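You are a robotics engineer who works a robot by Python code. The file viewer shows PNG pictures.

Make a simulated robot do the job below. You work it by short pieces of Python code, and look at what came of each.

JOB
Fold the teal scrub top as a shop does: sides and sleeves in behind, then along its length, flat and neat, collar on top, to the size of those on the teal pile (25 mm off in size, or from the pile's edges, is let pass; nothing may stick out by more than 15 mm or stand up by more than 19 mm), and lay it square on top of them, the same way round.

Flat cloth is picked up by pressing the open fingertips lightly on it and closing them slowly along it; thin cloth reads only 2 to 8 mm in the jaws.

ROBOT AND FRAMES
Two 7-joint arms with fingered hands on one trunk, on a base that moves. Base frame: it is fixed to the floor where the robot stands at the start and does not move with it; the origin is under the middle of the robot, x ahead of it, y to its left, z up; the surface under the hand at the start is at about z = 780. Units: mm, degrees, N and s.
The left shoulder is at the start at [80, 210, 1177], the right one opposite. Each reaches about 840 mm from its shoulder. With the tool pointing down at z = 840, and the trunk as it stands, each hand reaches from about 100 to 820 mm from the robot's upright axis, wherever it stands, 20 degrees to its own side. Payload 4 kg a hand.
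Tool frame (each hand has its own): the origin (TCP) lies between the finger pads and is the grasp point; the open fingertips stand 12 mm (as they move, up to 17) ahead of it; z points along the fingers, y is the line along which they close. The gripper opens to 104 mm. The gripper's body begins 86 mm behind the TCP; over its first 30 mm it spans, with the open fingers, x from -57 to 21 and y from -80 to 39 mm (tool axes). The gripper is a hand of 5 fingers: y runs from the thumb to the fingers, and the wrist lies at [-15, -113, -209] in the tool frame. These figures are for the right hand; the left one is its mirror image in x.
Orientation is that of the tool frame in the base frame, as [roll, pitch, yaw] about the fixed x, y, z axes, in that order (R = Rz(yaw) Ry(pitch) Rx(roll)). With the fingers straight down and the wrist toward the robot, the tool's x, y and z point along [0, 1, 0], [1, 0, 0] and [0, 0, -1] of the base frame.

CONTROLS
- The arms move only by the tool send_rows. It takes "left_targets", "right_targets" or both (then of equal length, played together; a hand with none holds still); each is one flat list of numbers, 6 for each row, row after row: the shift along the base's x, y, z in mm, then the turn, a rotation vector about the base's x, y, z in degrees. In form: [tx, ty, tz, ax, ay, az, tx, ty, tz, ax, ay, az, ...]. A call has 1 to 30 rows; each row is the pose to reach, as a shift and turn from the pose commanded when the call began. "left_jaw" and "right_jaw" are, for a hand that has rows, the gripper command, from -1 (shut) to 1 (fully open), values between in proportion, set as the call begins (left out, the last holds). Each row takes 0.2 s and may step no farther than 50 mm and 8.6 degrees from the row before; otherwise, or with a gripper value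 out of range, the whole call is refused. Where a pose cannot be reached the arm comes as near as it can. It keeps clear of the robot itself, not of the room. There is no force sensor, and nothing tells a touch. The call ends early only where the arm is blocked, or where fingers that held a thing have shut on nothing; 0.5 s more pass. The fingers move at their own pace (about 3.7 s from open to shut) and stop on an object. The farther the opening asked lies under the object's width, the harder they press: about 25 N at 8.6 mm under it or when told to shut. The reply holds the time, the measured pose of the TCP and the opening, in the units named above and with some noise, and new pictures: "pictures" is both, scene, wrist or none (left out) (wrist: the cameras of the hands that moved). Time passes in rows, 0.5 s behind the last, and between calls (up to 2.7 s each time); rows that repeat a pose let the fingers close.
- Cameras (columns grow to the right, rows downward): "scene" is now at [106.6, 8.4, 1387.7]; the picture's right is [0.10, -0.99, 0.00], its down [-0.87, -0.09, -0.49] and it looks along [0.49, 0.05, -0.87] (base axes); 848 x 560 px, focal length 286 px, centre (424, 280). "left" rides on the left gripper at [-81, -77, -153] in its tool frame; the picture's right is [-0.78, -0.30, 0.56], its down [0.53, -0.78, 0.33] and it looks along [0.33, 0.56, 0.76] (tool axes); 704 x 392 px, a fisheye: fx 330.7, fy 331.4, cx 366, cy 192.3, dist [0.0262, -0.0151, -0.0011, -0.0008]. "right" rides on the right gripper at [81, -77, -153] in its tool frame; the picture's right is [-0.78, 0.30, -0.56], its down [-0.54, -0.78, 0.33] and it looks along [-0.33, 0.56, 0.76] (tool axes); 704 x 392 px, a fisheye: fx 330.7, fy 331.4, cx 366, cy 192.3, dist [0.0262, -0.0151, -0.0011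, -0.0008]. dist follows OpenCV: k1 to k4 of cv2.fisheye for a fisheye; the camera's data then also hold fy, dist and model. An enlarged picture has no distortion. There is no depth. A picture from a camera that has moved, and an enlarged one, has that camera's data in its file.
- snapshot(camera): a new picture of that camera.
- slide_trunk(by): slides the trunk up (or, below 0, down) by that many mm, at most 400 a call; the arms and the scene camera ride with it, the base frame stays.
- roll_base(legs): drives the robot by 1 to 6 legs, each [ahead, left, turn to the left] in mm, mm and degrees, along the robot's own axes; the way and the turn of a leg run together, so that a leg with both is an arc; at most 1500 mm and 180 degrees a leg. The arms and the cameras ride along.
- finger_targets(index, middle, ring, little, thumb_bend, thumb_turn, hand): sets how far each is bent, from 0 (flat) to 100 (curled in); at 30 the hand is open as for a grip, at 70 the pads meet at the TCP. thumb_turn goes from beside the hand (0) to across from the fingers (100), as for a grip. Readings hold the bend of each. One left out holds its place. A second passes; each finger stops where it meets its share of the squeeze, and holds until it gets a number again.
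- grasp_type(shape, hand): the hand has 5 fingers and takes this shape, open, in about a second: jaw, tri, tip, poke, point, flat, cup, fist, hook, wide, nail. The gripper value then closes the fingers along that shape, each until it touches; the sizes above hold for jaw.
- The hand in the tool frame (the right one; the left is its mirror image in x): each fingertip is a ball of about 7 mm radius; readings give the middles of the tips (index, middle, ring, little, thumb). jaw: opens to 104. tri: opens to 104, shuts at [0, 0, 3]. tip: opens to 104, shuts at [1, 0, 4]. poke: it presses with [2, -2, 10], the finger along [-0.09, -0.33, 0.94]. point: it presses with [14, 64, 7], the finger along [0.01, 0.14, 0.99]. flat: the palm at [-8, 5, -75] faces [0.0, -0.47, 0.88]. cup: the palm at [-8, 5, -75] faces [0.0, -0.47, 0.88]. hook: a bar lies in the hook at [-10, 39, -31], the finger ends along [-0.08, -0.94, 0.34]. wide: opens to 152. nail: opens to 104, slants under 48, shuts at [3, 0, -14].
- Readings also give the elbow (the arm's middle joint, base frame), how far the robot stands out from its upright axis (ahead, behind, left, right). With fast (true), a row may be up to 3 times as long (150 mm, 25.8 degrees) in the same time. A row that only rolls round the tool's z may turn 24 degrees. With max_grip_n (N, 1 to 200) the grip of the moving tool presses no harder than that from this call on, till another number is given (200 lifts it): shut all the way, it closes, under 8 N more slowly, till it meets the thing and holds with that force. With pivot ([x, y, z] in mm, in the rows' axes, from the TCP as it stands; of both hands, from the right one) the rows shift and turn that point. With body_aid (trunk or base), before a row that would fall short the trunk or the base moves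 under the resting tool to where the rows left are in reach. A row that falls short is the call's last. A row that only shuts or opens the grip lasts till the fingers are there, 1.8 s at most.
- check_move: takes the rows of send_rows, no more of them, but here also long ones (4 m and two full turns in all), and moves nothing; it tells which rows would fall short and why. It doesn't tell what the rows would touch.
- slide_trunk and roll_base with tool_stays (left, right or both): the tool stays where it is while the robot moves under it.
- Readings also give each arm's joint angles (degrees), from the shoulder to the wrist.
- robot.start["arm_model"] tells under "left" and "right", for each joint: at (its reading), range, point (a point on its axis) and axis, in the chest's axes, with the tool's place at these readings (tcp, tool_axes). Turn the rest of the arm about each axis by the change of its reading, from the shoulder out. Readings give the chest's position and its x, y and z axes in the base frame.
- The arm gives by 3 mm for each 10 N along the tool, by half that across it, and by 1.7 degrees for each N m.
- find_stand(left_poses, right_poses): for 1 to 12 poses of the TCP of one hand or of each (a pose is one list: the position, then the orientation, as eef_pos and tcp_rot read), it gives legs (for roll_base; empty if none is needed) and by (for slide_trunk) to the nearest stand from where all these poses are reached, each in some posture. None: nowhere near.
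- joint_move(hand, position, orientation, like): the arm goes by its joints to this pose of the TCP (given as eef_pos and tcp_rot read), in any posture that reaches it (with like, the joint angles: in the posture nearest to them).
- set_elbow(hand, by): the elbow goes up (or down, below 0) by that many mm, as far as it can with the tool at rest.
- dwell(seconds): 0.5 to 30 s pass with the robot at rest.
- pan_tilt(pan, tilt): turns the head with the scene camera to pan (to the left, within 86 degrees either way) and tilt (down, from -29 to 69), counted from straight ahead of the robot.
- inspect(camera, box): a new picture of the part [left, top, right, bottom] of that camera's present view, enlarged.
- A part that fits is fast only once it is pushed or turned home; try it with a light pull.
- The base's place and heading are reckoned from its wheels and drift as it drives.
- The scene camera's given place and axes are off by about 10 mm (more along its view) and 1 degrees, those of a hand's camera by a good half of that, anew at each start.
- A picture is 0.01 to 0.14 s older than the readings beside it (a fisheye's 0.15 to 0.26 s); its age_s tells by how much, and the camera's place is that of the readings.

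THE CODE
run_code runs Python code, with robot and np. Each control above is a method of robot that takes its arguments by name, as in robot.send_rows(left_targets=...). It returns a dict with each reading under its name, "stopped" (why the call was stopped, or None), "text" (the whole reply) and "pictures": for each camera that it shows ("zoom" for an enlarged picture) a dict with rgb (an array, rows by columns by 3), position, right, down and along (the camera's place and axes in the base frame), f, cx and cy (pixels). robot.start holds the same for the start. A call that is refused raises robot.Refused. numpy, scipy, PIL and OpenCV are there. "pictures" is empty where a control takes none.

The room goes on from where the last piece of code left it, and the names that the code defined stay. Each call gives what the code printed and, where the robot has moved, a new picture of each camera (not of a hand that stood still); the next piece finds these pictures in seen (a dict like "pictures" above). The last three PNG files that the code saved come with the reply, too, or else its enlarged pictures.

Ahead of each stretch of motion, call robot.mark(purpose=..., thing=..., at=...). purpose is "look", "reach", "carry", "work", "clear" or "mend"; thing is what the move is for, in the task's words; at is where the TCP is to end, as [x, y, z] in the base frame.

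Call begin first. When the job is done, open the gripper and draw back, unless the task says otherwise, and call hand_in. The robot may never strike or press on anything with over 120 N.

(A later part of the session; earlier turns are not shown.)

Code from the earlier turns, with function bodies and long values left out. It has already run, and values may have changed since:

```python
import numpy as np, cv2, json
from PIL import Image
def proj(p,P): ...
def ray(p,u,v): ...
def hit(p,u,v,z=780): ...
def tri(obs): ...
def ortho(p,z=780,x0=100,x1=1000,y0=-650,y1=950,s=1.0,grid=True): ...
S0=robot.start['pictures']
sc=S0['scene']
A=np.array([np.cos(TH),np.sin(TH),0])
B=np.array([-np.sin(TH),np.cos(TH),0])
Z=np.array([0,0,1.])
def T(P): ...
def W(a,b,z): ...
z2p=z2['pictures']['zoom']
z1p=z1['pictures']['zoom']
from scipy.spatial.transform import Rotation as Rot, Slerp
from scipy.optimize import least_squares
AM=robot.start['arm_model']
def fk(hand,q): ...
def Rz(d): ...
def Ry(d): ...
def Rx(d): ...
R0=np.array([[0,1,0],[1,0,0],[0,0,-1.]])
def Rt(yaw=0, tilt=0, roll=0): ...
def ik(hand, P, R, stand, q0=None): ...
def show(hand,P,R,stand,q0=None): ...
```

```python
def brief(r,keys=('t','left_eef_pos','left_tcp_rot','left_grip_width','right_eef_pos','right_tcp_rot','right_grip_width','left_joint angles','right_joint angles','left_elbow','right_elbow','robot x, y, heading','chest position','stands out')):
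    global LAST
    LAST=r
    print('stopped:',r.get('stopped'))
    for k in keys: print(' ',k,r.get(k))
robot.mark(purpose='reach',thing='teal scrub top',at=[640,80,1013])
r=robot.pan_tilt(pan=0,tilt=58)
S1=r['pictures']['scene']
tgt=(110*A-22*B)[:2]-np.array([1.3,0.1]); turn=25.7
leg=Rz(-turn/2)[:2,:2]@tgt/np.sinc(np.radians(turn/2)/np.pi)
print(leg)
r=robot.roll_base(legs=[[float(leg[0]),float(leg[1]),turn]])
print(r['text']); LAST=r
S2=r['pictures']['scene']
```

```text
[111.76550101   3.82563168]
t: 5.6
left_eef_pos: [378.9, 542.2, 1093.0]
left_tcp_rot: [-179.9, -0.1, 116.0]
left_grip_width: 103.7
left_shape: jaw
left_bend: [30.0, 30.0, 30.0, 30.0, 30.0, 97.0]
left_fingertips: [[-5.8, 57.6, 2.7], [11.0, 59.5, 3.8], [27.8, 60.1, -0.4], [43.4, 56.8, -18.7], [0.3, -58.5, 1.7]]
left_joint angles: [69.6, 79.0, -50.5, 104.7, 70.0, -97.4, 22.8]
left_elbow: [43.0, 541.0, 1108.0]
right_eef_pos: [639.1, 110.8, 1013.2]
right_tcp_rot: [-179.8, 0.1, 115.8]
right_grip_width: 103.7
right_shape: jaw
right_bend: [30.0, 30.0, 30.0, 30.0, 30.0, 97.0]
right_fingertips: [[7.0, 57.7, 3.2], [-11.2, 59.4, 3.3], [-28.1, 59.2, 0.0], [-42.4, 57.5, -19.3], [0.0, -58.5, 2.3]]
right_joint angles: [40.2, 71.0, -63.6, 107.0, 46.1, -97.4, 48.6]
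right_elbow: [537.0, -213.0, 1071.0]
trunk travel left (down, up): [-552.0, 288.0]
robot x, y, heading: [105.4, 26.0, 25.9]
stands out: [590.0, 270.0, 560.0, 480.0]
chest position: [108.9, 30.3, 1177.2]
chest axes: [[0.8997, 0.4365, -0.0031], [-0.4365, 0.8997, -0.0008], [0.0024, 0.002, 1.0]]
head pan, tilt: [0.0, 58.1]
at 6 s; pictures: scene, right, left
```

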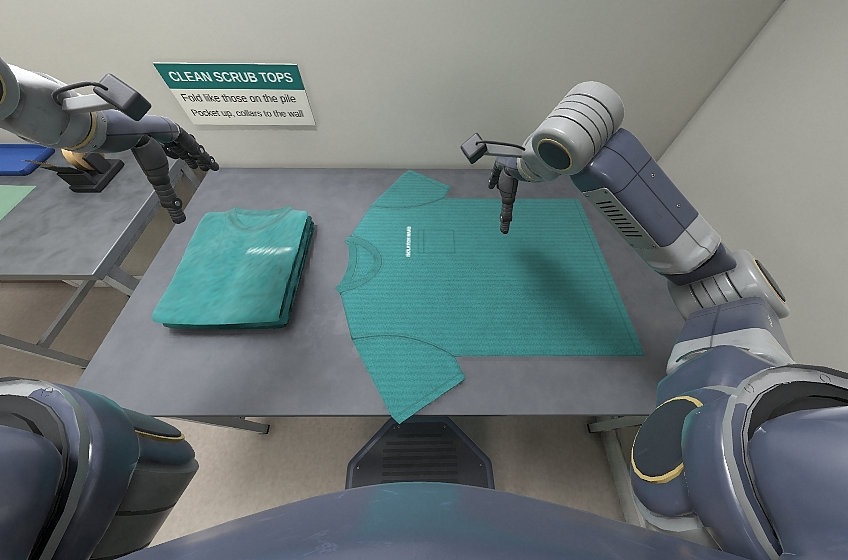

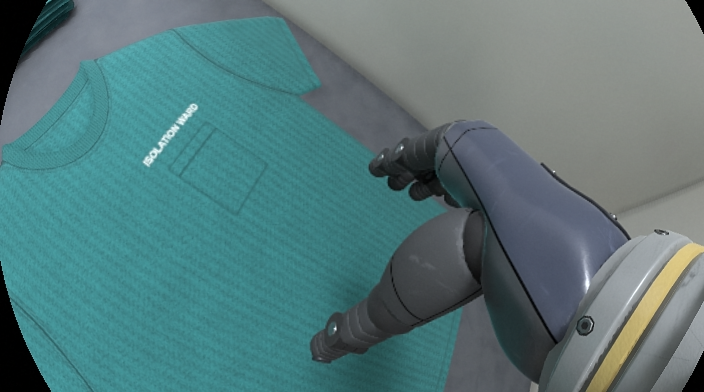

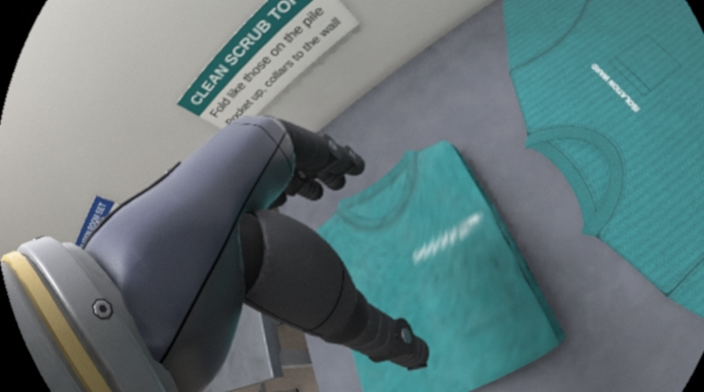

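```python
def zoom(cam,box,name=None):
    p=robot.inspect(camera=cam,box=box)['pictures']['zoom']
    if name: Image.fromarray(p['rgb']).save(name+'.png')
    return p
V2=dict(seen)
ZP=zoom('scene',[135,195,335,340],'zp')
ZA=zoom('scene',[320,160,520,300],'za')
ZB=zoom('scene',[320,280,540,430],'zb')
ZC=zoom('scene',[440,180,680,370])
ZL=zoom('left',[300,100,640,392])
ZR=zoom('right',[0,0,400,260])
```

```text
at 6 s; pictures: zp.png, za.png, zb.png
```

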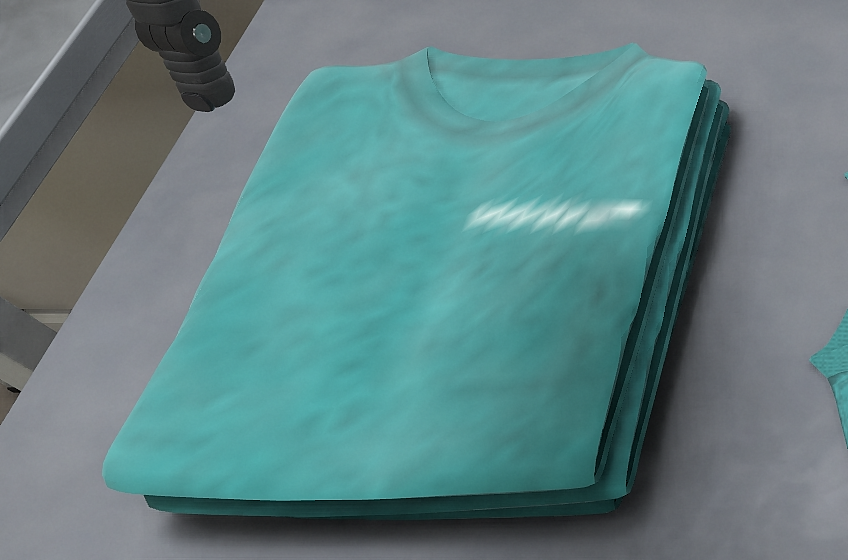

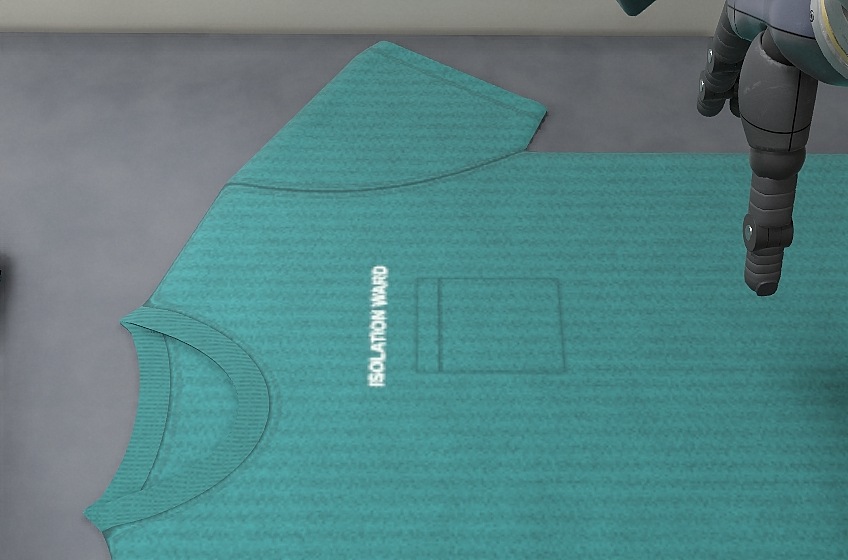

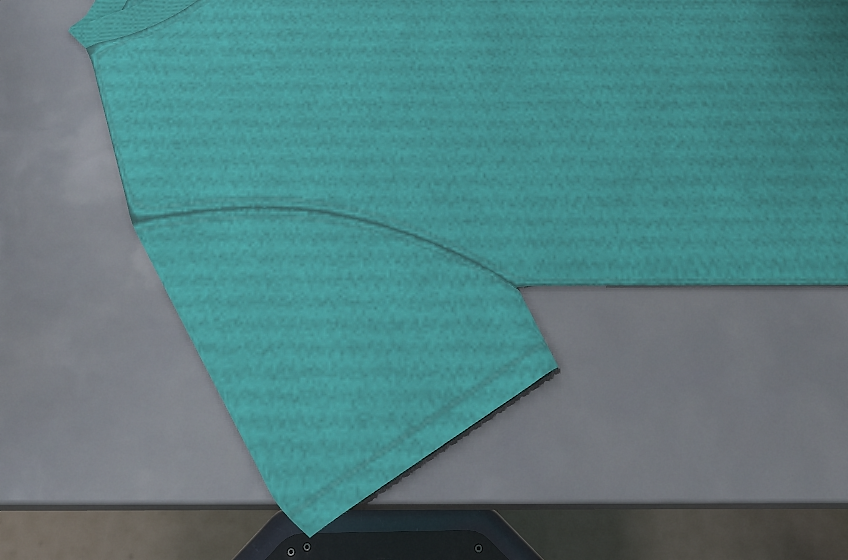

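```python
TH=np.radians(25.9)
A=np.array([np.cos(TH),np.sin(TH),0]); B=np.array([-np.sin(TH),np.cos(TH),0])
RT=Rz(25.9)
def orthoT(p,z=783,a0=200,a1=1080,b0=-600,b1=720,s=1.0,grid=0):
    xs=a1-(np.arange(int((a1-a0)*s))+0.5)/s; ys=b1-(np.arange(int((b1-b0)*s))+0.5)/s
    X,Y=np.meshgrid(xs,ys,indexing='ij')
    P=X[...,None]*A+Y[...,None]*B+z*Z
    uv=proj(p,P).astype(np.float32)
    im=cv2.remap(p['rgb'],uv[...,0]-0.5,uv[...,1]-0.5,cv2.INTER_CUBIC)
    if grid:
        ov=im.copy()
        for x in range(int(np.ceil(a0/grid))*grid,int(a1)+1,grid):
            r=int((a1-x)*s); cv2.line(ov,(0,r),(im.shape[1],r),(255,255,0),1)
        for y in range(int(np.ceil(b0/grid))*grid,int(b1)+1,grid):
            c=int((b1-y)*s); cv2.line(ov,(c,0),(c,im.shape[0]),(255,255,0),1)
        im=cv2.addWeighted(im,0.7,ov,0.3,0)
        for x in range(int(np.ceil(a0/grid))*grid,int(a1)+1,grid):
            cv2.putText(im,str(x),(2,int((a1-x)*s)-2),0,0.42,(255,60,60),1)
        for y in range(int(np.ceil(b0/grid))*grid,int(b1)+1,grid):
            cv2.putText(im,str(y),(int((b1-y)*s)+2,12),0,0.42,(255,60,60),1)
    return im
def save(im,n): Image.fromarray(im).save(n+'.png')
save(orthoT(V2['scene'],grid=50),'o1'); save(orthoT(V2['right'],grid=50),'o2'); save(orthoT(V2['left'],grid=50),'o3')
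```

```text
at 6 s; pictures: o1.png, o2.png, o3.png
```

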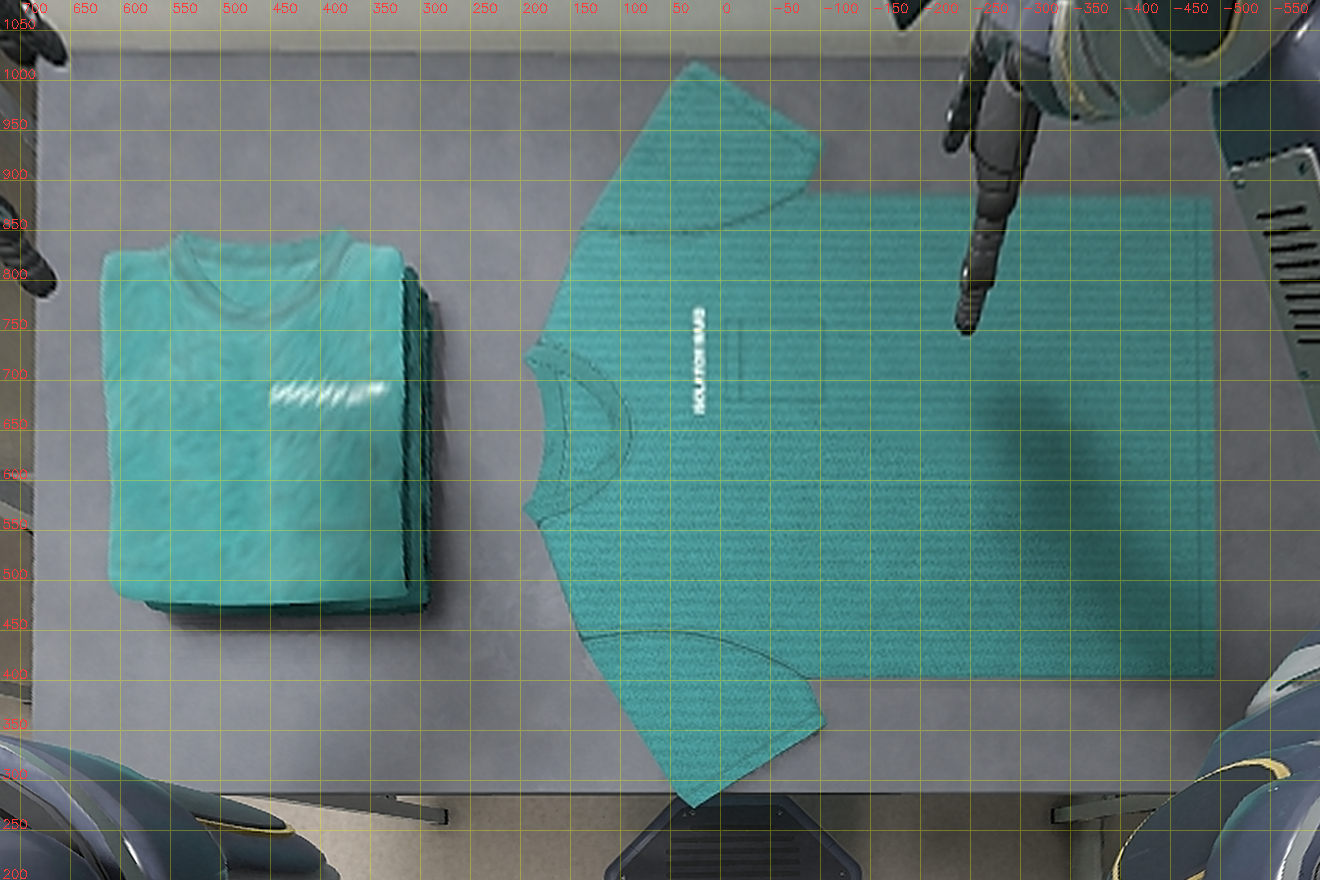

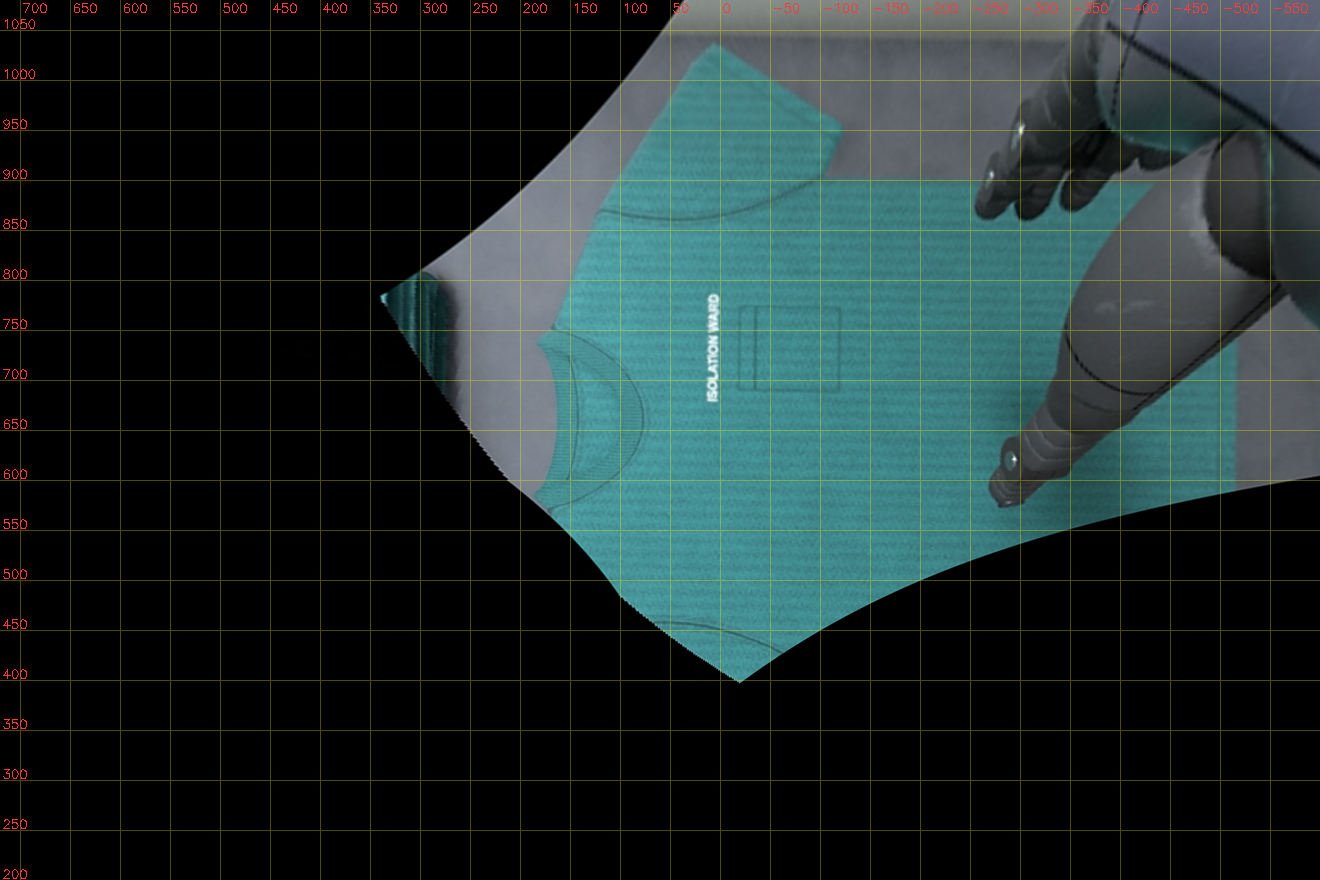

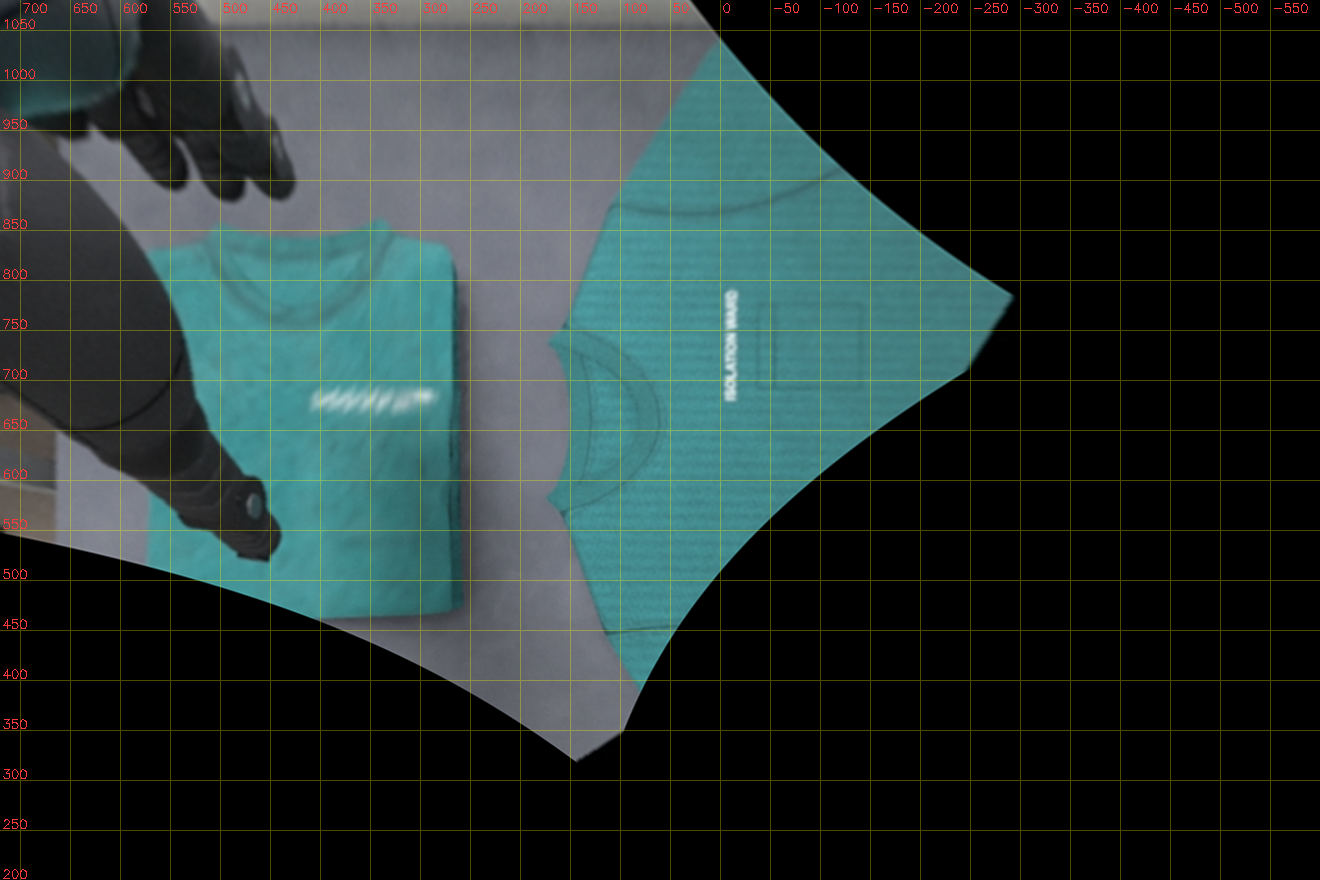

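```python
CMD={}
def meas(r,h):
    P=np.array(r[h+'_eef_pos']); R=Rot.from_euler('xyz',r[h+'_tcp_rot'],degrees=True).as_matrix()
    return RT.T@P, RT.T@R
def sync(r,hands=('left','right')):
    for h in hands: CMD[h]=meas(r,h)
def rep(r):
    global LAST
    LAST=r
    print('t',r['t'],'stopped:',r.get('stopped'),'chest z',r['chest position'][2],'base',T(np.r_[r['robot x, y, heading'][:2],0])[:2],round(r['robot x, y, heading'][2]-25.9,1))
    for h in ('left','right'):
        P,R=meas(r,h); e=P-CMD[h][0]; er=np.degrees(Rot.from_matrix(R@CMD[h][1].T).as_rotvec())
        print(' ',h,P.round(1),'dev',e.round(1),er.round(1),'w',r[h+'_grip_width'],'q',np.round(r[h+'_joint angles']).astype(int).tolist(),'el',T(r[h+'_elbow']).round(0))
def rows_of(h,poses):
    P0,R0_=CMD[h]; out=[]
    for P,R in poses:
        out+=list(RT@(np.array(P,float)-P0))+list(RT@np.degrees(Rot.from_matrix(R@R0_.T).as_rotvec()))
    return [round(float(x),3) for x in out]
from scipy.interpolate import PchipInterpolator
def ease(n,k=0.25):
    t=(np.arange(n*50)+0.5)/(n*50); v=np.minimum(1,np.minimum(t,1-t)/k+0.15); s=np.cumsum(v); s/=s[-1]
    return s[49::50]
def path(h,wps,n,ts=None,s=None):
    wps=[CMD[h]]+[(np.array(p,float),R) for p,R in wps]
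    Ps=np.array([w[0] for w in wps])
    if ts is None:
        d=np.linalg.norm(np.diff(Ps,axis=0),axis=1)+1e-3; ts=np.r_[0,np.cumsum(d)]/d.sum()
    ts=np.array(ts,float); ts[-1]=1
    s=ease(n) if s is None else s
    s=np.clip(s,0,1)
    P=PchipInterpolator(ts,Ps)(s); R=Slerp(ts,Rot.from_matrix([w[1] for w in wps]))(s).as_matrix()
    return list(zip(P,R))
def send(L=None,R=None,check=False,**kw):
    a={}
    if L is not None: a['left_targets']=rows_of('left',L)
    if R is not None: a['right_targets']=rows_of('right',R)
    if check:
        r=robot.check_move(**a); print(r['text']); return r
    r=robot.send_rows(**a,**kw)
    if L is not None: CMD['left']=(np.array(L[-1][0],float),L[-1][1])
    if R is not None: CMD['right']=(np.array(R[-1][0],float),R[-1][1])
    rep(r); return r
def jaw(w): return float(np.clip(w/52.-1,-1,1))
def snap3():
    return {c:robot.snapshot(camera=c)['pictures'][c] for c in ('scene','left','right')}
VIEWS=[(0,dict(S0),robot.start),(1,V2,LAST)]
robot.mark(purpose='reach',thing='teal scrub top, far fold line',at=W(790,-480,790).round(0).tolist())
r=robot.slide_trunk(by=-77); sync(r); rep(r)
VIEWS.append((1,snap3(),r))
L=path('left',[((790,125,880),Rt())],10); R=path('right',[((790,-470,880),Rt())],10)
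send(L,R,check=True)
```

```text
t 7.1 stopped: None chest z 1101.1 base [106.4 -22.7] 0.0
  left [ 577.1  322.  1016.8] dev [0. 0. 0.] [0. 0. 0.] w 103.7 q [70, 79, -50, 105, 70, -97, 23] el [ 275.  468. 1031.]
  right [ 622.3 -179.8  937.3] dev [0. 0. 0.] [0. 0. 0.] w 103.7 q [40, 71, -64, 107, 46, -97, 49] el [ 390. -426.  995.]
every row is in reach
left fingertips at the last pose, as now bent (base frame): [[710.0, 476.0, 877.0], [704.0, 492.0, 876.0], [697.0, 508.0, 880.0], [688.0, 520.0, 899.0], [602.0, 431.0, 878.0]]
right fingertips at the last pose, as now bent (base frame): [[965.0, -48.0, 877.0], [973.0, -62.0, 876.0], [981.0, -78.0, 880.0], [986.0, -92.0, 899.0], [863.0, -104.0, 878.0]]
at 7 s; pictures: scene, right, left
```

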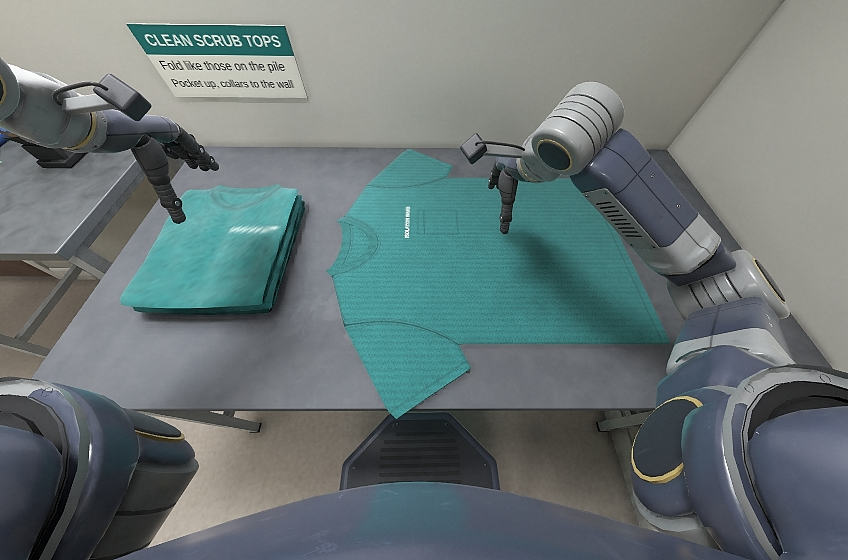

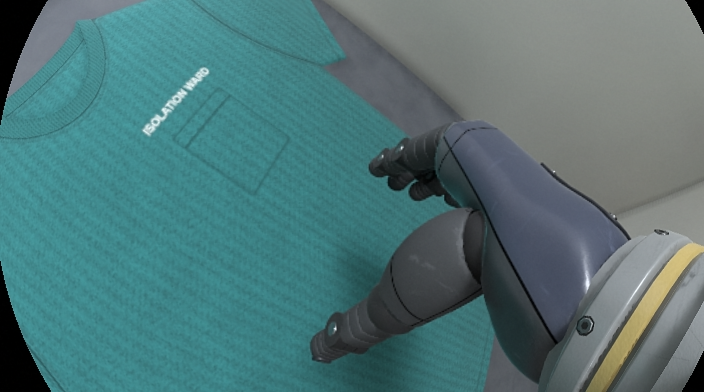

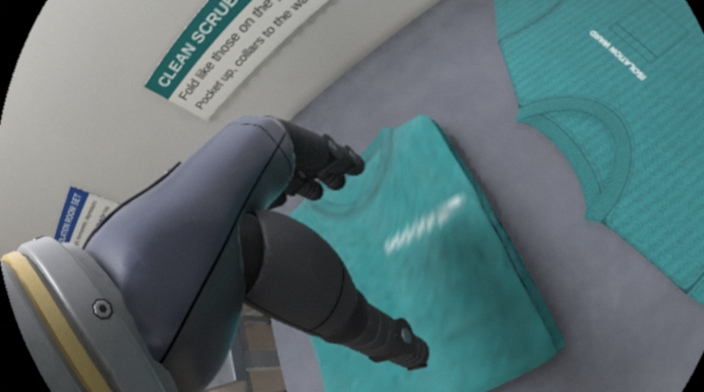

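```python
r=send(L,R,left_jaw=jaw(56),right_jaw=jaw(56))
print(r['left_fingertips'],r['right_fingertips'],r['left_bend'],r['right_bend'])
VIEWS.append((1,snap3(),r))
```

```text
t 10.3 stopped: None chest z 1100.2 base [106.3 -22.7] 0.0
  left [789.1 124.  880.5] dev [-0.9 -1.   0.5] [ 0.2 -0.   0. ] w 56.6 q [24, 76, -68, 64, 45, -72, 36] el [ 444.  322. 1018.]
  right [ 789.8 -470.8  880. ] dev [-0.2 -0.8  0. ] [ 0.   0.2 -0.1] w 55.4 q [44, 77, -54, 41, 61, -65, -12] el [ 385. -444. 1019.]
[[-6.2, 35.5, 3.3], [11.6, 36.4, 3.6], [27.1, 35.8, 0.6], [41.6, 38.8, -11.8], [0.1, -36.2, 2.7]] [[5.6, 35.4, 3.8], [-11.0, 34.8, 3.7], [-27.7, 36.2, 0.2], [-41.8, 37.3, -11.8], [0.5, -35.8, 3.3]] [49.0, 48.0, 48.0, 48.0, 48.0, 100.0] [49.0, 49.0, 48.0, 48.0, 49.0, 100.0]
at 10 s; pictures: scene, right, left
```

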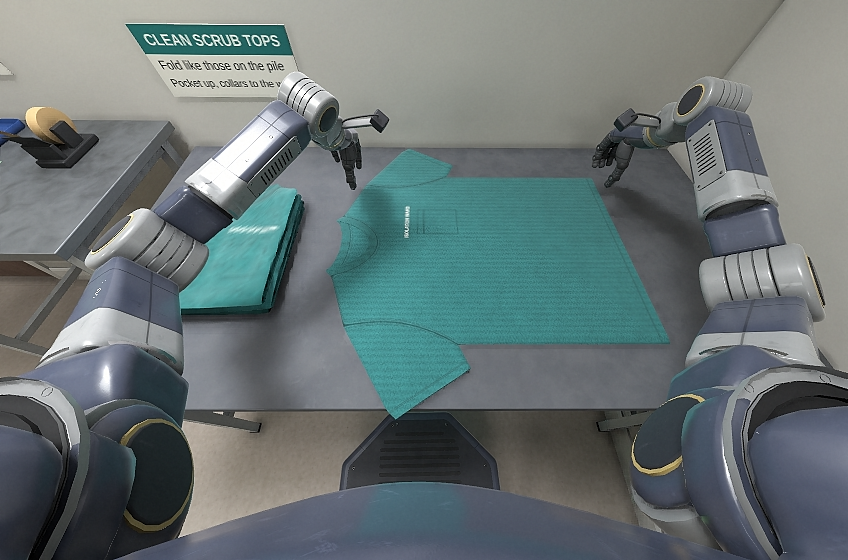

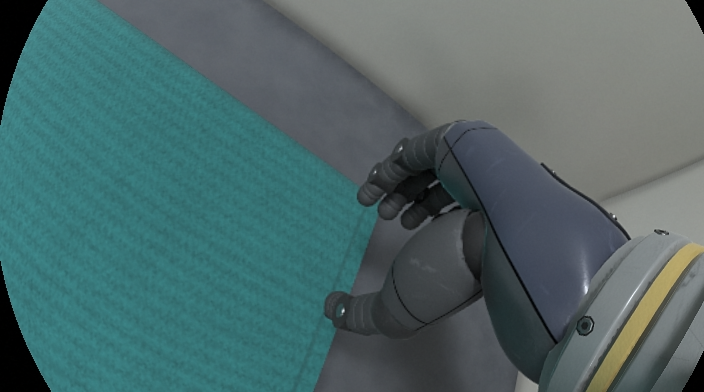

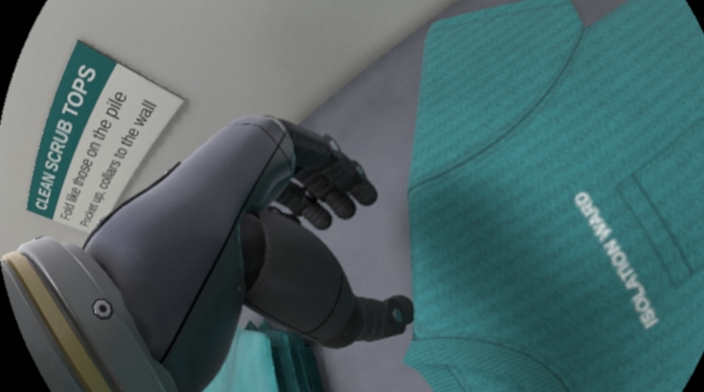

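```python
FE=dict(colN=(573,192),colF=(724,192),neckbot=(647,90),shN=(442,138),shF=(853,132),pitN=(402,-85),pitF=(885,-85),slNlo=(357,-103),slFlo=(935,-101),slFhi=(1012,25),
 txt0=(672,22),txt1=(765,22),pk0=(678,-10),pk1=(760,-10),pk2=(678,-103),pk3=(760,-103),hemN=(405,-490),hemF=(881,-488))
def patch(p,c,hw,z=783,s=2.0):
    xs=c[0]+hw-(np.arange(int(2*hw*s))+0.5)/s; ys=c[1]+hw-(np.arange(int(2*hw*s))+0.5)/s
    X,Y=np.meshgrid(xs,ys,indexing='ij'); uv=proj(p,X[...,None]*A+Y[...,None]*B+z*Z).astype(np.float32)
    im=cv2.remap(p['rgb'],uv[...,0]-0.5,uv[...,1]-0.5,cv2.INTER_CUBIC)
    ok=(uv[...,0]>1)&(uv[...,0]<p['rgb'].shape[1]-1)&(uv[...,1]>1)&(uv[...,1]<p['rgb'].shape[0]-1)
    return im,ok
def feat(im):
    f=im.astype(np.float32); f=np.log(f+8)
    g=cv2.GaussianBlur(f,(0,0),2.5)-cv2.GaussianBlur(f,(0,0),12)
    return g
refs=[ZA,ZB,ZC,VIEWS[3][1]['scene']]
TPL={}
for k,c in FE.items():
    for p in refs:
        im,ok=patch(p,c,20)
        if ok.all() and (im.max(-1)>50).mean()>0.98:
            im2,_=patch(p,c,34); TPL[k]=feat(im2)[28:-28,28:-28]; break
allv=[]
for st,v,r in VIEWS:
    for c in ('scene','left','right'): allv.append((st,c,v[c]))
allv+=[(1,'scene',ZA),(1,'scene',ZB),(1,'scene',ZC),(1,'left',ZL),(1,'right',ZR),(0,'scene',z2p)]
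OBS=[]
for i,(st,cam,p) in enumerate(allv):
    line=[]
    for k,c in FE.items():
        off={'scene':(0,0),'left':(10,-25),'right':(10,-14)}[cam]
        cc=np.array(c)+off
        im,ok=patch(p,cc,45)
        if ok.mean()<0.7: continue
        m=cv2.matchTemplate(feat(im),TPL[k],cv2.TM_CCOEFF_NORMED)
        _,mx,_,loc=cv2.minMaxLoc(m)
        if mx<0.72 or min(loc)<1 or max(loc)>=m.shape[0]-1: continue
        x,y=loc; dx=0.5*(m[y,x-1]-m[y,x+1])/(m[y,x-1]-2*mx+m[y,x+1]); dy=0.5*(m[y-1,x]-m[y+1,x])/(m[y-1,x]-2*mx+m[y+1,x])
        a=cc[0]+25-(y+dy)/2; b=cc[1]+25-(x+dx)/2
        uv=proj(p,W(a,b,783)); OBS.append((i,k,uv)); line.append('%s(%.0f,%.0f|%.2f)'%(k,a-c[0],b-c[1],mx))
    print(i,st,cam,' '.join(line))
```

```text
0 0 scene colN(2,2|0.87) neckbot(2,1|0.78) shN(2,2|0.90) shF(3,2|0.74) pitN(1,3|0.79) slNlo(1,3|0.85) txt0(2,1|0.95) txt1(2,1|0.95) pk0(2,2|0.86) pk1(2,2|0.85) pk2(1,2|0.85) pk3(2,2|0.82) hemN(0,3|0.77) hemF(0,1|0.73)
1 0 left colN(3,-23|0.94) colF(8,-24|0.75) neckbot(5,-25|0.83) shN(-1,-23|0.96) shF(12,-27|0.81) pitN(-3,-25|0.87) slFhi(20,-31|0.77) txt0(5,-27|0.96) txt1(10,-28|0.95) pk0(6,-28|0.93) pk1(9,-29|0.91) pk2(6,-31|0.90) pk3(9,-33|0.86)
2 0 right pitN(7,-12|0.88) slNlo(6,-12|0.78) pk0(11,-17|0.93) pk2(10,-18|0.95) hemN(1,-18|0.82) hemF(12,-30|0.79)
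3 1 scene colN(0,-0|0.86) colF(0,-0|0.76) neckbot(-0,-0|0.77) shN(0,-0|0.92) shF(0,-0|0.74) pitN(1,1|0.83) slNlo(-1,1|0.88) txt0(-0,-0|0.96) txt1(0,-0|0.96) pk0(0,0|0.86) pk1(-0,0|0.87) pk2(0,0|0.86) pk3(0,0|0.84) hemN(2,-0|0.76) hemF(1,-0|0.80)
4 1 left colN(10,-25|0.94) colF(16,-26|0.78) neckbot(12,-29|0.87) shN(6,-25|0.96) shF(21,-29|0.82) txt0(13,-31|0.96) txt1(17,-32|0.95) pk0(13,-33|0.93) pk1(16,-34|0.88) pk2(12,-36|0.85) pk3(16,-37|0.82)
5 1 right colF(14,-14|0.81) neckbot(12,-12|0.93) shF(16,-16|0.92) pitF(14,-16|0.72) slFhi(18,-19|0.89) txt0(12,-13|0.99) txt1(13,-15|0.99) pk0(11,-14|0.97) pk1(13,-15|0.97) pk2(10,-15|0.96) pk3(12,-16|0.95)
6 1 scene colN(0,-1|0.85) colF(0,-1|0.77) neckbot(-0,-1|0.73) shN(0,-1|0.92) shF(-1,-1|0.77) pitN(1,0|0.81) slNlo(-0,0|0.97) txt0(-0,-1|0.95) txt1(-0,-1|0.96) pk0(-0,-1|0.88) pk1(-1,-1|0.87) pk2(-1,-1|0.87) pk3(-1,-0|0.83)
7 1 left colN(9,-25|0.95) colF(16,-27|0.82) neckbot(11,-30|0.89) shF(22,-30|0.86) txt0(12,-34|0.96) txt1(17,-35|0.95) pk0(12,-35|0.93) pk1(17,-36|0.93)
8 1 right colF(13,-14|0.87) neckbot(11,-13|0.95) pitF(15,-18|0.74) slFlo(17,-19|0.73) txt0(11,-14|1.00) txt1(13,-15|0.99) pk0(11,-15|0.98) pk1(13,-16|0.98) pk2(10,-16|0.97) pk3(12,-17|0.96)
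9 1 scene colN(0,-1|0.86) colF(-0,-1|0.72) neckbot(0,-1|0.73) shN(0,-1|0.91) pitN(1,-0|0.83) slNlo(0,0|1.00) txt0(-0,-1|0.94) txt1(-1,-1|0.96) pk0(-0,-1|0.86) pk1(-1,-1|0.87) pk2(-0,-1|0.87) pk3(-1,-0|0.85) hemN(1,-0|0.84) hemF(-1,0|0.78)
10 1 left shF(15,-25|0.89) pitF(18,-35|0.81) slFhi(26,-32|0.90) txt0(5,-27|0.98) txt1(10,-29|0.98) pk1(9,-30|0.95)
11 1 right 
12 1 scene colN(0,0|1.00) colF(-0,-0|1.00) neckbot(0,-0|1.00) shF(0,-0|1.00) pitF(0,-0|1.00) slFlo(-0,0|1.00) slFhi(0,0|1.00) txt0(-0,-0|1.00) txt1(-0,0|1.00) pk0(0,0|1.00) pk1(-0,0|1.00) pk2(0,-0|1.00) pk3(-0,-0|1.00)
13 1 scene shN(-0,-0|1.00) pitN(-0,-0|1.00) slNlo(1,-0|0.88)
14 1 scene pitN(0,0|0.89) pitF(-0,-0|0.97) slFlo(-0,-0|0.96) pk2(0,0|0.98) pk3(-0,0|0.98) hemN(0,0|1.00) hemF(-0,-0|1.00)
15 1 left colN(10,-24|0.96) colF(15,-26|0.91) neckbot(12,-28|0.94) shF(20,-28|0.92) txt0(13,-31|0.99)
16 1 right colF(14,-13|0.87) neckbot(12,-12|0.96) shF(16,-16|0.95) pitF(15,-19|0.88) slFlo(16,-20|0.94) slFhi(18,-19|0.91) txt0(11,-14|1.00) txt1(13,-15|1.00) pk0(11,-14|0.97) pk1(13,-15|0.97) pk2(10,-15|0.96) pk3(12,-17|0.95)
17 0 scene colN(2,2|0.97) colF(3,2|0.91) neckbot(2,2|0.94) shN(2,2|0.97) shF(3,2|0.95) pitN(1,2|0.95) pitF(2,1|0.83) slNlo(1,3|0.90) slFlo(3,1|0.91) slFhi(3,1|0.84) txt0(2,1|0.99) txt1(2,1|0.99) pk0(2,1|0.97) pk1(2,1|0.97) pk2(1,1|0.96) pk3(1,1|0.94) hemN(-1,3|0.92) hemF(-1,1|0.91)
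at 10 s; pictures: none, as the robot has not moved
```

```python
def corr(p,x):
    q=dict(p); M=np.array([p['right'],p['down'],p['along']]).T
    U,_,Vt=np.linalg.svd(M); M=U@Vt
    q['position']=np.array(p['position'])+M@x[:3]
    M2=M@Rot.from_rotvec(np.radians(x[3:6])).as_matrix()
    q['right'],q['down'],q['along']=M2.T
    return q
# edge points in the right camera's hover view
pR=allv[11][2]; g=pR['rgb'].astype(float); teal=cv2.GaussianBlur((g[...,1]-g[...,0])/(g[...,1]+g[...,0]+1),(0,0),0.8)
EDG=[]
for u in range(120,340,20):
    v0=int((u-100)*185/258); col=teal[max(v0-12,0):v0+12,u]; th=(col[0]+col[-1])/2; j=np.argmax(col>th); EDG.append(('far',np.array([u+0.5,max(v0-12,0)+j-(col[j]-th)/(col[j]-col[j-1])+0.5])))
for v in (235,250,265,280,340,355,370,385):
    u0=int(378-(v-222)*63/168); row=teal[v,u0-10:u0+10]; th=(row[0]+row[-1])/2; j=np.argmax(row<th); EDG.append(('hem',np.array([u0-10+j-(th-row[j])/(row[j-1]-row[j])+0.5,v+0.5])))
keys=list(FE); ci={'scene':0,'left':6,'right':12}
def unpack(x): return x[:18],x[18:21],x[21],x[22:].reshape(-1,2)
def res(x):
    cx,bx,z,pt=unpack(x); out=[]
    cams=[corr(p,cx[ci[c]:ci[c]+6]) for st,c,p in allv]
    for i,k,uv in OBS:
        P=W(*pt[keys.index(k)],z)
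        if allv[i][0]==0: P=Rz(bx[2])@P+np.r_[bx[:2],0]
        sg=0.35*cams[i]['f']/300*(0.7 if cams[i]['f']>400 else 1)*(2 if k.startswith('sl') else 1)
        out+=list((proj(cams[i],P)-uv)/sg)
    out+=list(cx/np.array([7,7,12,.8,.8,.8]+[4,4,7,.5,.5,.5]*2)); out+=list(bx/np.array([4,4,.4])); out.append((z-783)/15)
    E=[(n,RT.T@hit(cams[11],*uv,z)) for n,uv in EDG]
    hf=pt[keys.index('hemF')]+np.array([4,-3])
    for n,P in E: out.append(((P[0]-hf[0]) if n=='far' else (P[1]-hf[1]))/5)
    return np.array(out)
x0=np.r_[np.zeros(21),783,np.array([FE[k] for k in keys],float).ravel()]
sol=least_squares(res,x0,loss='soft_l1')
cx,bx,z,pt=unpack(sol.x); C=np.linalg.inv(sol.jac.T@sol.jac); sd=np.sqrt(np.diag(C))
print(cx.reshape(3,6).round(2),bx.round(2),'z',z,sd[21],'rms',np.sqrt(np.mean(sol.fun**2)))
print(sd[:18].reshape(3,6).round(2))
for i,k in enumerate(keys): print(k,pt[i].round(1),(pt[i]-FE[k]).round(1),sd[22+2*i:24+2*i].round(1))
print(sol.fun[-len(EDG):].round(1)*5)
CAL={c:cx[ci[c]:ci[c]+6] for c in ci}
def tips(r,h):
    P,R=meas(r,h); return [RT@(P+R@np.array(t)) for t in r[h+'_fingertips']]
def overlay(p,cam,Ps,rad=7,k=1):
    q=corr(p,CAL[cam]); im=cv2.resize(p['rgb'],None,fx=k,fy=k,interpolation=cv2.INTER_CUBIC)
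    for P in Ps:
        u,v=proj(q,P)*k; rr=rad*q['f']*k/np.linalg.norm(P-q['position'])
        cv2.circle(im,(int(round(u-.5)),int(round(v-.5))),max(1,int(round(rr))),(255,255,0),1)
    return im
zl=zoom('scene',[320,140,410,200]); zr=zoom('scene',[570,135,660,195])
save(np.vstack([overlay(zl,'scene',tips(LAST,'left')),overlay(zr,'scene',tips(LAST,'right'))]),'c1')
zl=zoom('left',[250,140,450,360]); zr=zoom('right',[280,140,480,360])
save(np.vstack([overlay(zl,'left',tips(LAST,'left')),overlay(zr,'right',tips(LAST,'right'))]),'c2')
```

```text
[[ 2.79  3.7  -5.68  0.55  1.    0.55]
 [-3.22  5.66  8.29 -0.23  0.07  0.56]
 [ 0.41  5.54 -3.9  -0.07  0.13 -0.06]] [-0.74 -0.1  -0.03] z 782.970747779041 4.313223339749673 rms 0.7028686041301173
[[2.75 2.89 4.1  0.07 0.08 0.08]
 [3.77 2.7  3.43 0.1  0.07 0.08]
 [2.5  2.86 4.25 0.09 0.1  0.1 ]]
colN [578.9 178.5] [  5.9 -13.5] [2.6 2.7]
colF [732.3 176.1] [  8.3 -15.9] [2.7 2.8]
neckbot [652.7  74.8] [  5.7 -15.2] [2.6 2.7]
shN [445.6 126. ] [  3.6 -12. ] [2.6 2.7]
shF [863.4 113.9] [ 10.4 -18.1] [2.8 2.8]
pitN [402.4 -97. ] [  0.4 -12. ] [2.6 2.7]
pitF [ 894.7 -106.3] [  9.7 -21.3] [2.7 2.8]
slNlo [ 356.8 -114.4] [ -0.2 -11.4] [2.6 2.7]
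slFlo [ 946.2 -124.1] [ 11.2 -23.1] [2.9 2.9]
slFhi [1025.5    2.9] [ 13.5 -22.1] [3.  2.9]
txt0 [677.5   5.7] [  5.5 -16.3] [2.6 2.7]
txt1 [772.5   4.1] [  7.5 -17.9] [2.6 2.7]
pk0 [683.2 -26.9] [  5.2 -16.9] [2.6 2.7]
pk1 [766.9 -28.2] [  6.9 -18.2] [2.6 2.7]
pk2 [ 682.3 -121.2] [  4.3 -18.2] [2.6 2.7]
pk3 [ 766.2 -122.6] [  6.2 -19.6] [2.6 2.8]
hemN [ 400.1 -509.5] [ -4.9 -19.5] [2.6 2.8]
hemF [ 888.3 -519.5] [  7.3 -31.5] [2.8 3. ]
[ 3.5  3.   2.5  2.   2.   1.5  1.   1.   0.5 -0.  -0.  -1.  -1.  -1.
 -0.5  0.5  1.   1.   1. ]
at 10 s; pictures: c1.png, c2.png
```

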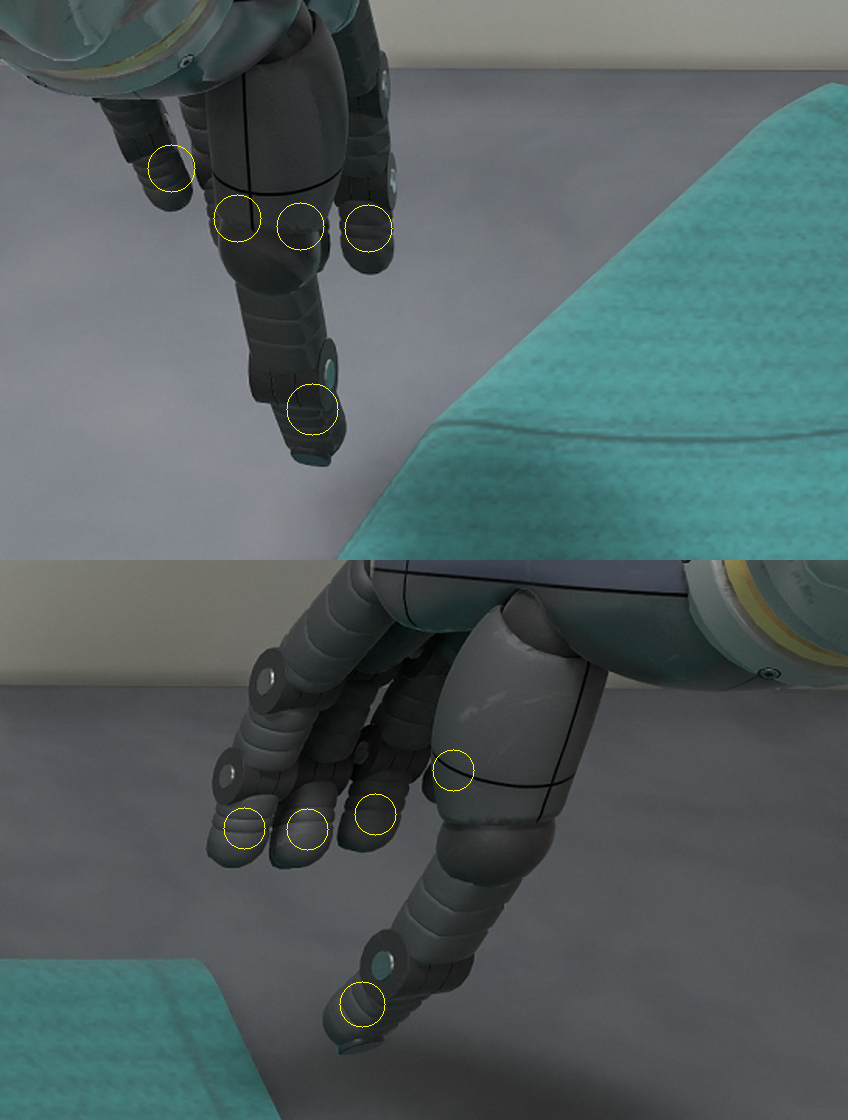

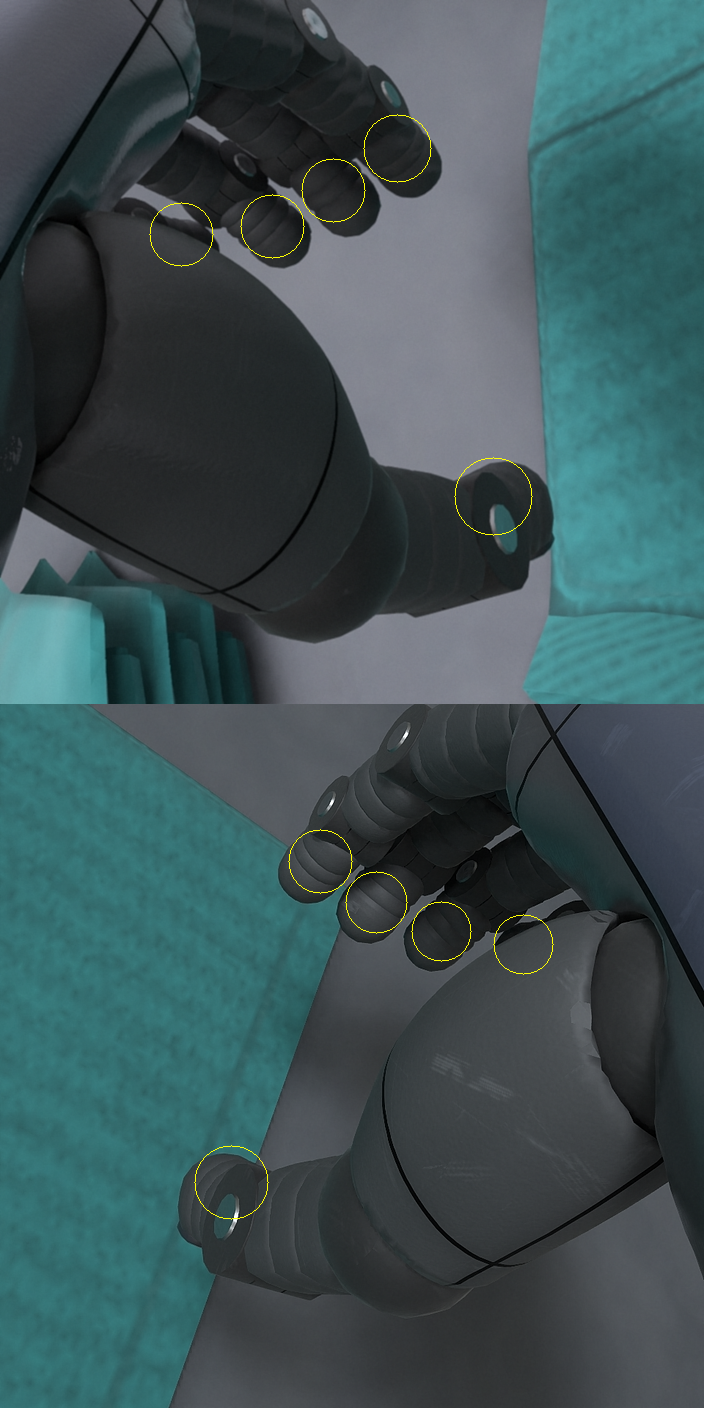

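```python
def C_(p,cam): return corr(p,CAL[cam])
def hT(p,cam,u,v,z=783): return (RT.T@hit(C_(p,cam),u,v,z)).round(1)
for k,(u,v) in dict(colF=(120,322),neckF=(146,303),colN=(83,514),neckN=(103,533),shF=(226,184),slFhi=(385,41),slFlo=(548,108),pitF=(526,152)).items(): print(k,hT(ZA,'scene',u,v))
for k,(u,v) in dict(shN=(133,222),slNhi=(310,537),slNlo=(557,368),pitN=(518,287),edge0=(0,504),edge1=(847,505)).items(): print(k,hT(ZB,'scene',u,v))
sv=V2['scene']
print('hem',hT(sv,'scene',644,355),hT(sv,'scene',579,199))
# pile height by triangulation
pl=dict(colL=[(ZP,'scene',428,47),(z1p,'scene',337,148)],colR=[(ZP,'scene',636,43),(z1p,'scene',514,104)])
save(ZL['rgb'],'zl')
for k,o in pl.items():
    X,rs=tri([(C_(p,c),u,v) for p,c,u,v in o]); print(k,T(X),rs)
save(orthoT(C_(ZC,'scene'),a0=350,a1=950,b0=-580,b1=-50,s=1.5,grid=50),'oc')
```

```text
colF [729.7 181.7 783. ]
neckF [746.7 165.9 783. ]
colN [576.  184.5 783. ]
neckN [562.4 170.3 783. ]
shF [863.8 119.7 783. ]
slFhi [1031.3    1.3  783. ]
slFlo [ 947.4 -129.   783. ]
pitF [ 897.  -108.5  783. ]
shN [443.5 126.7 783. ]
slNhi [272.9  16.6 783. ]
slNlo [ 355.  -118.4  783. ]
pitN [ 400.8 -100.2  783. ]
edge0 [291.1 177.9 783. ]
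edge1 [ 283.  -263.6  783. ]
hem [ 398.6 -513.6  783. ] [ 889.7 -523.   783. ]
colL [828.7 491.4 814.2] [0.1 0.1]
colR [832.2 341.1 813.6] [0.3 0.3]
at 10 s; pictures: zl.png, oc.png
```

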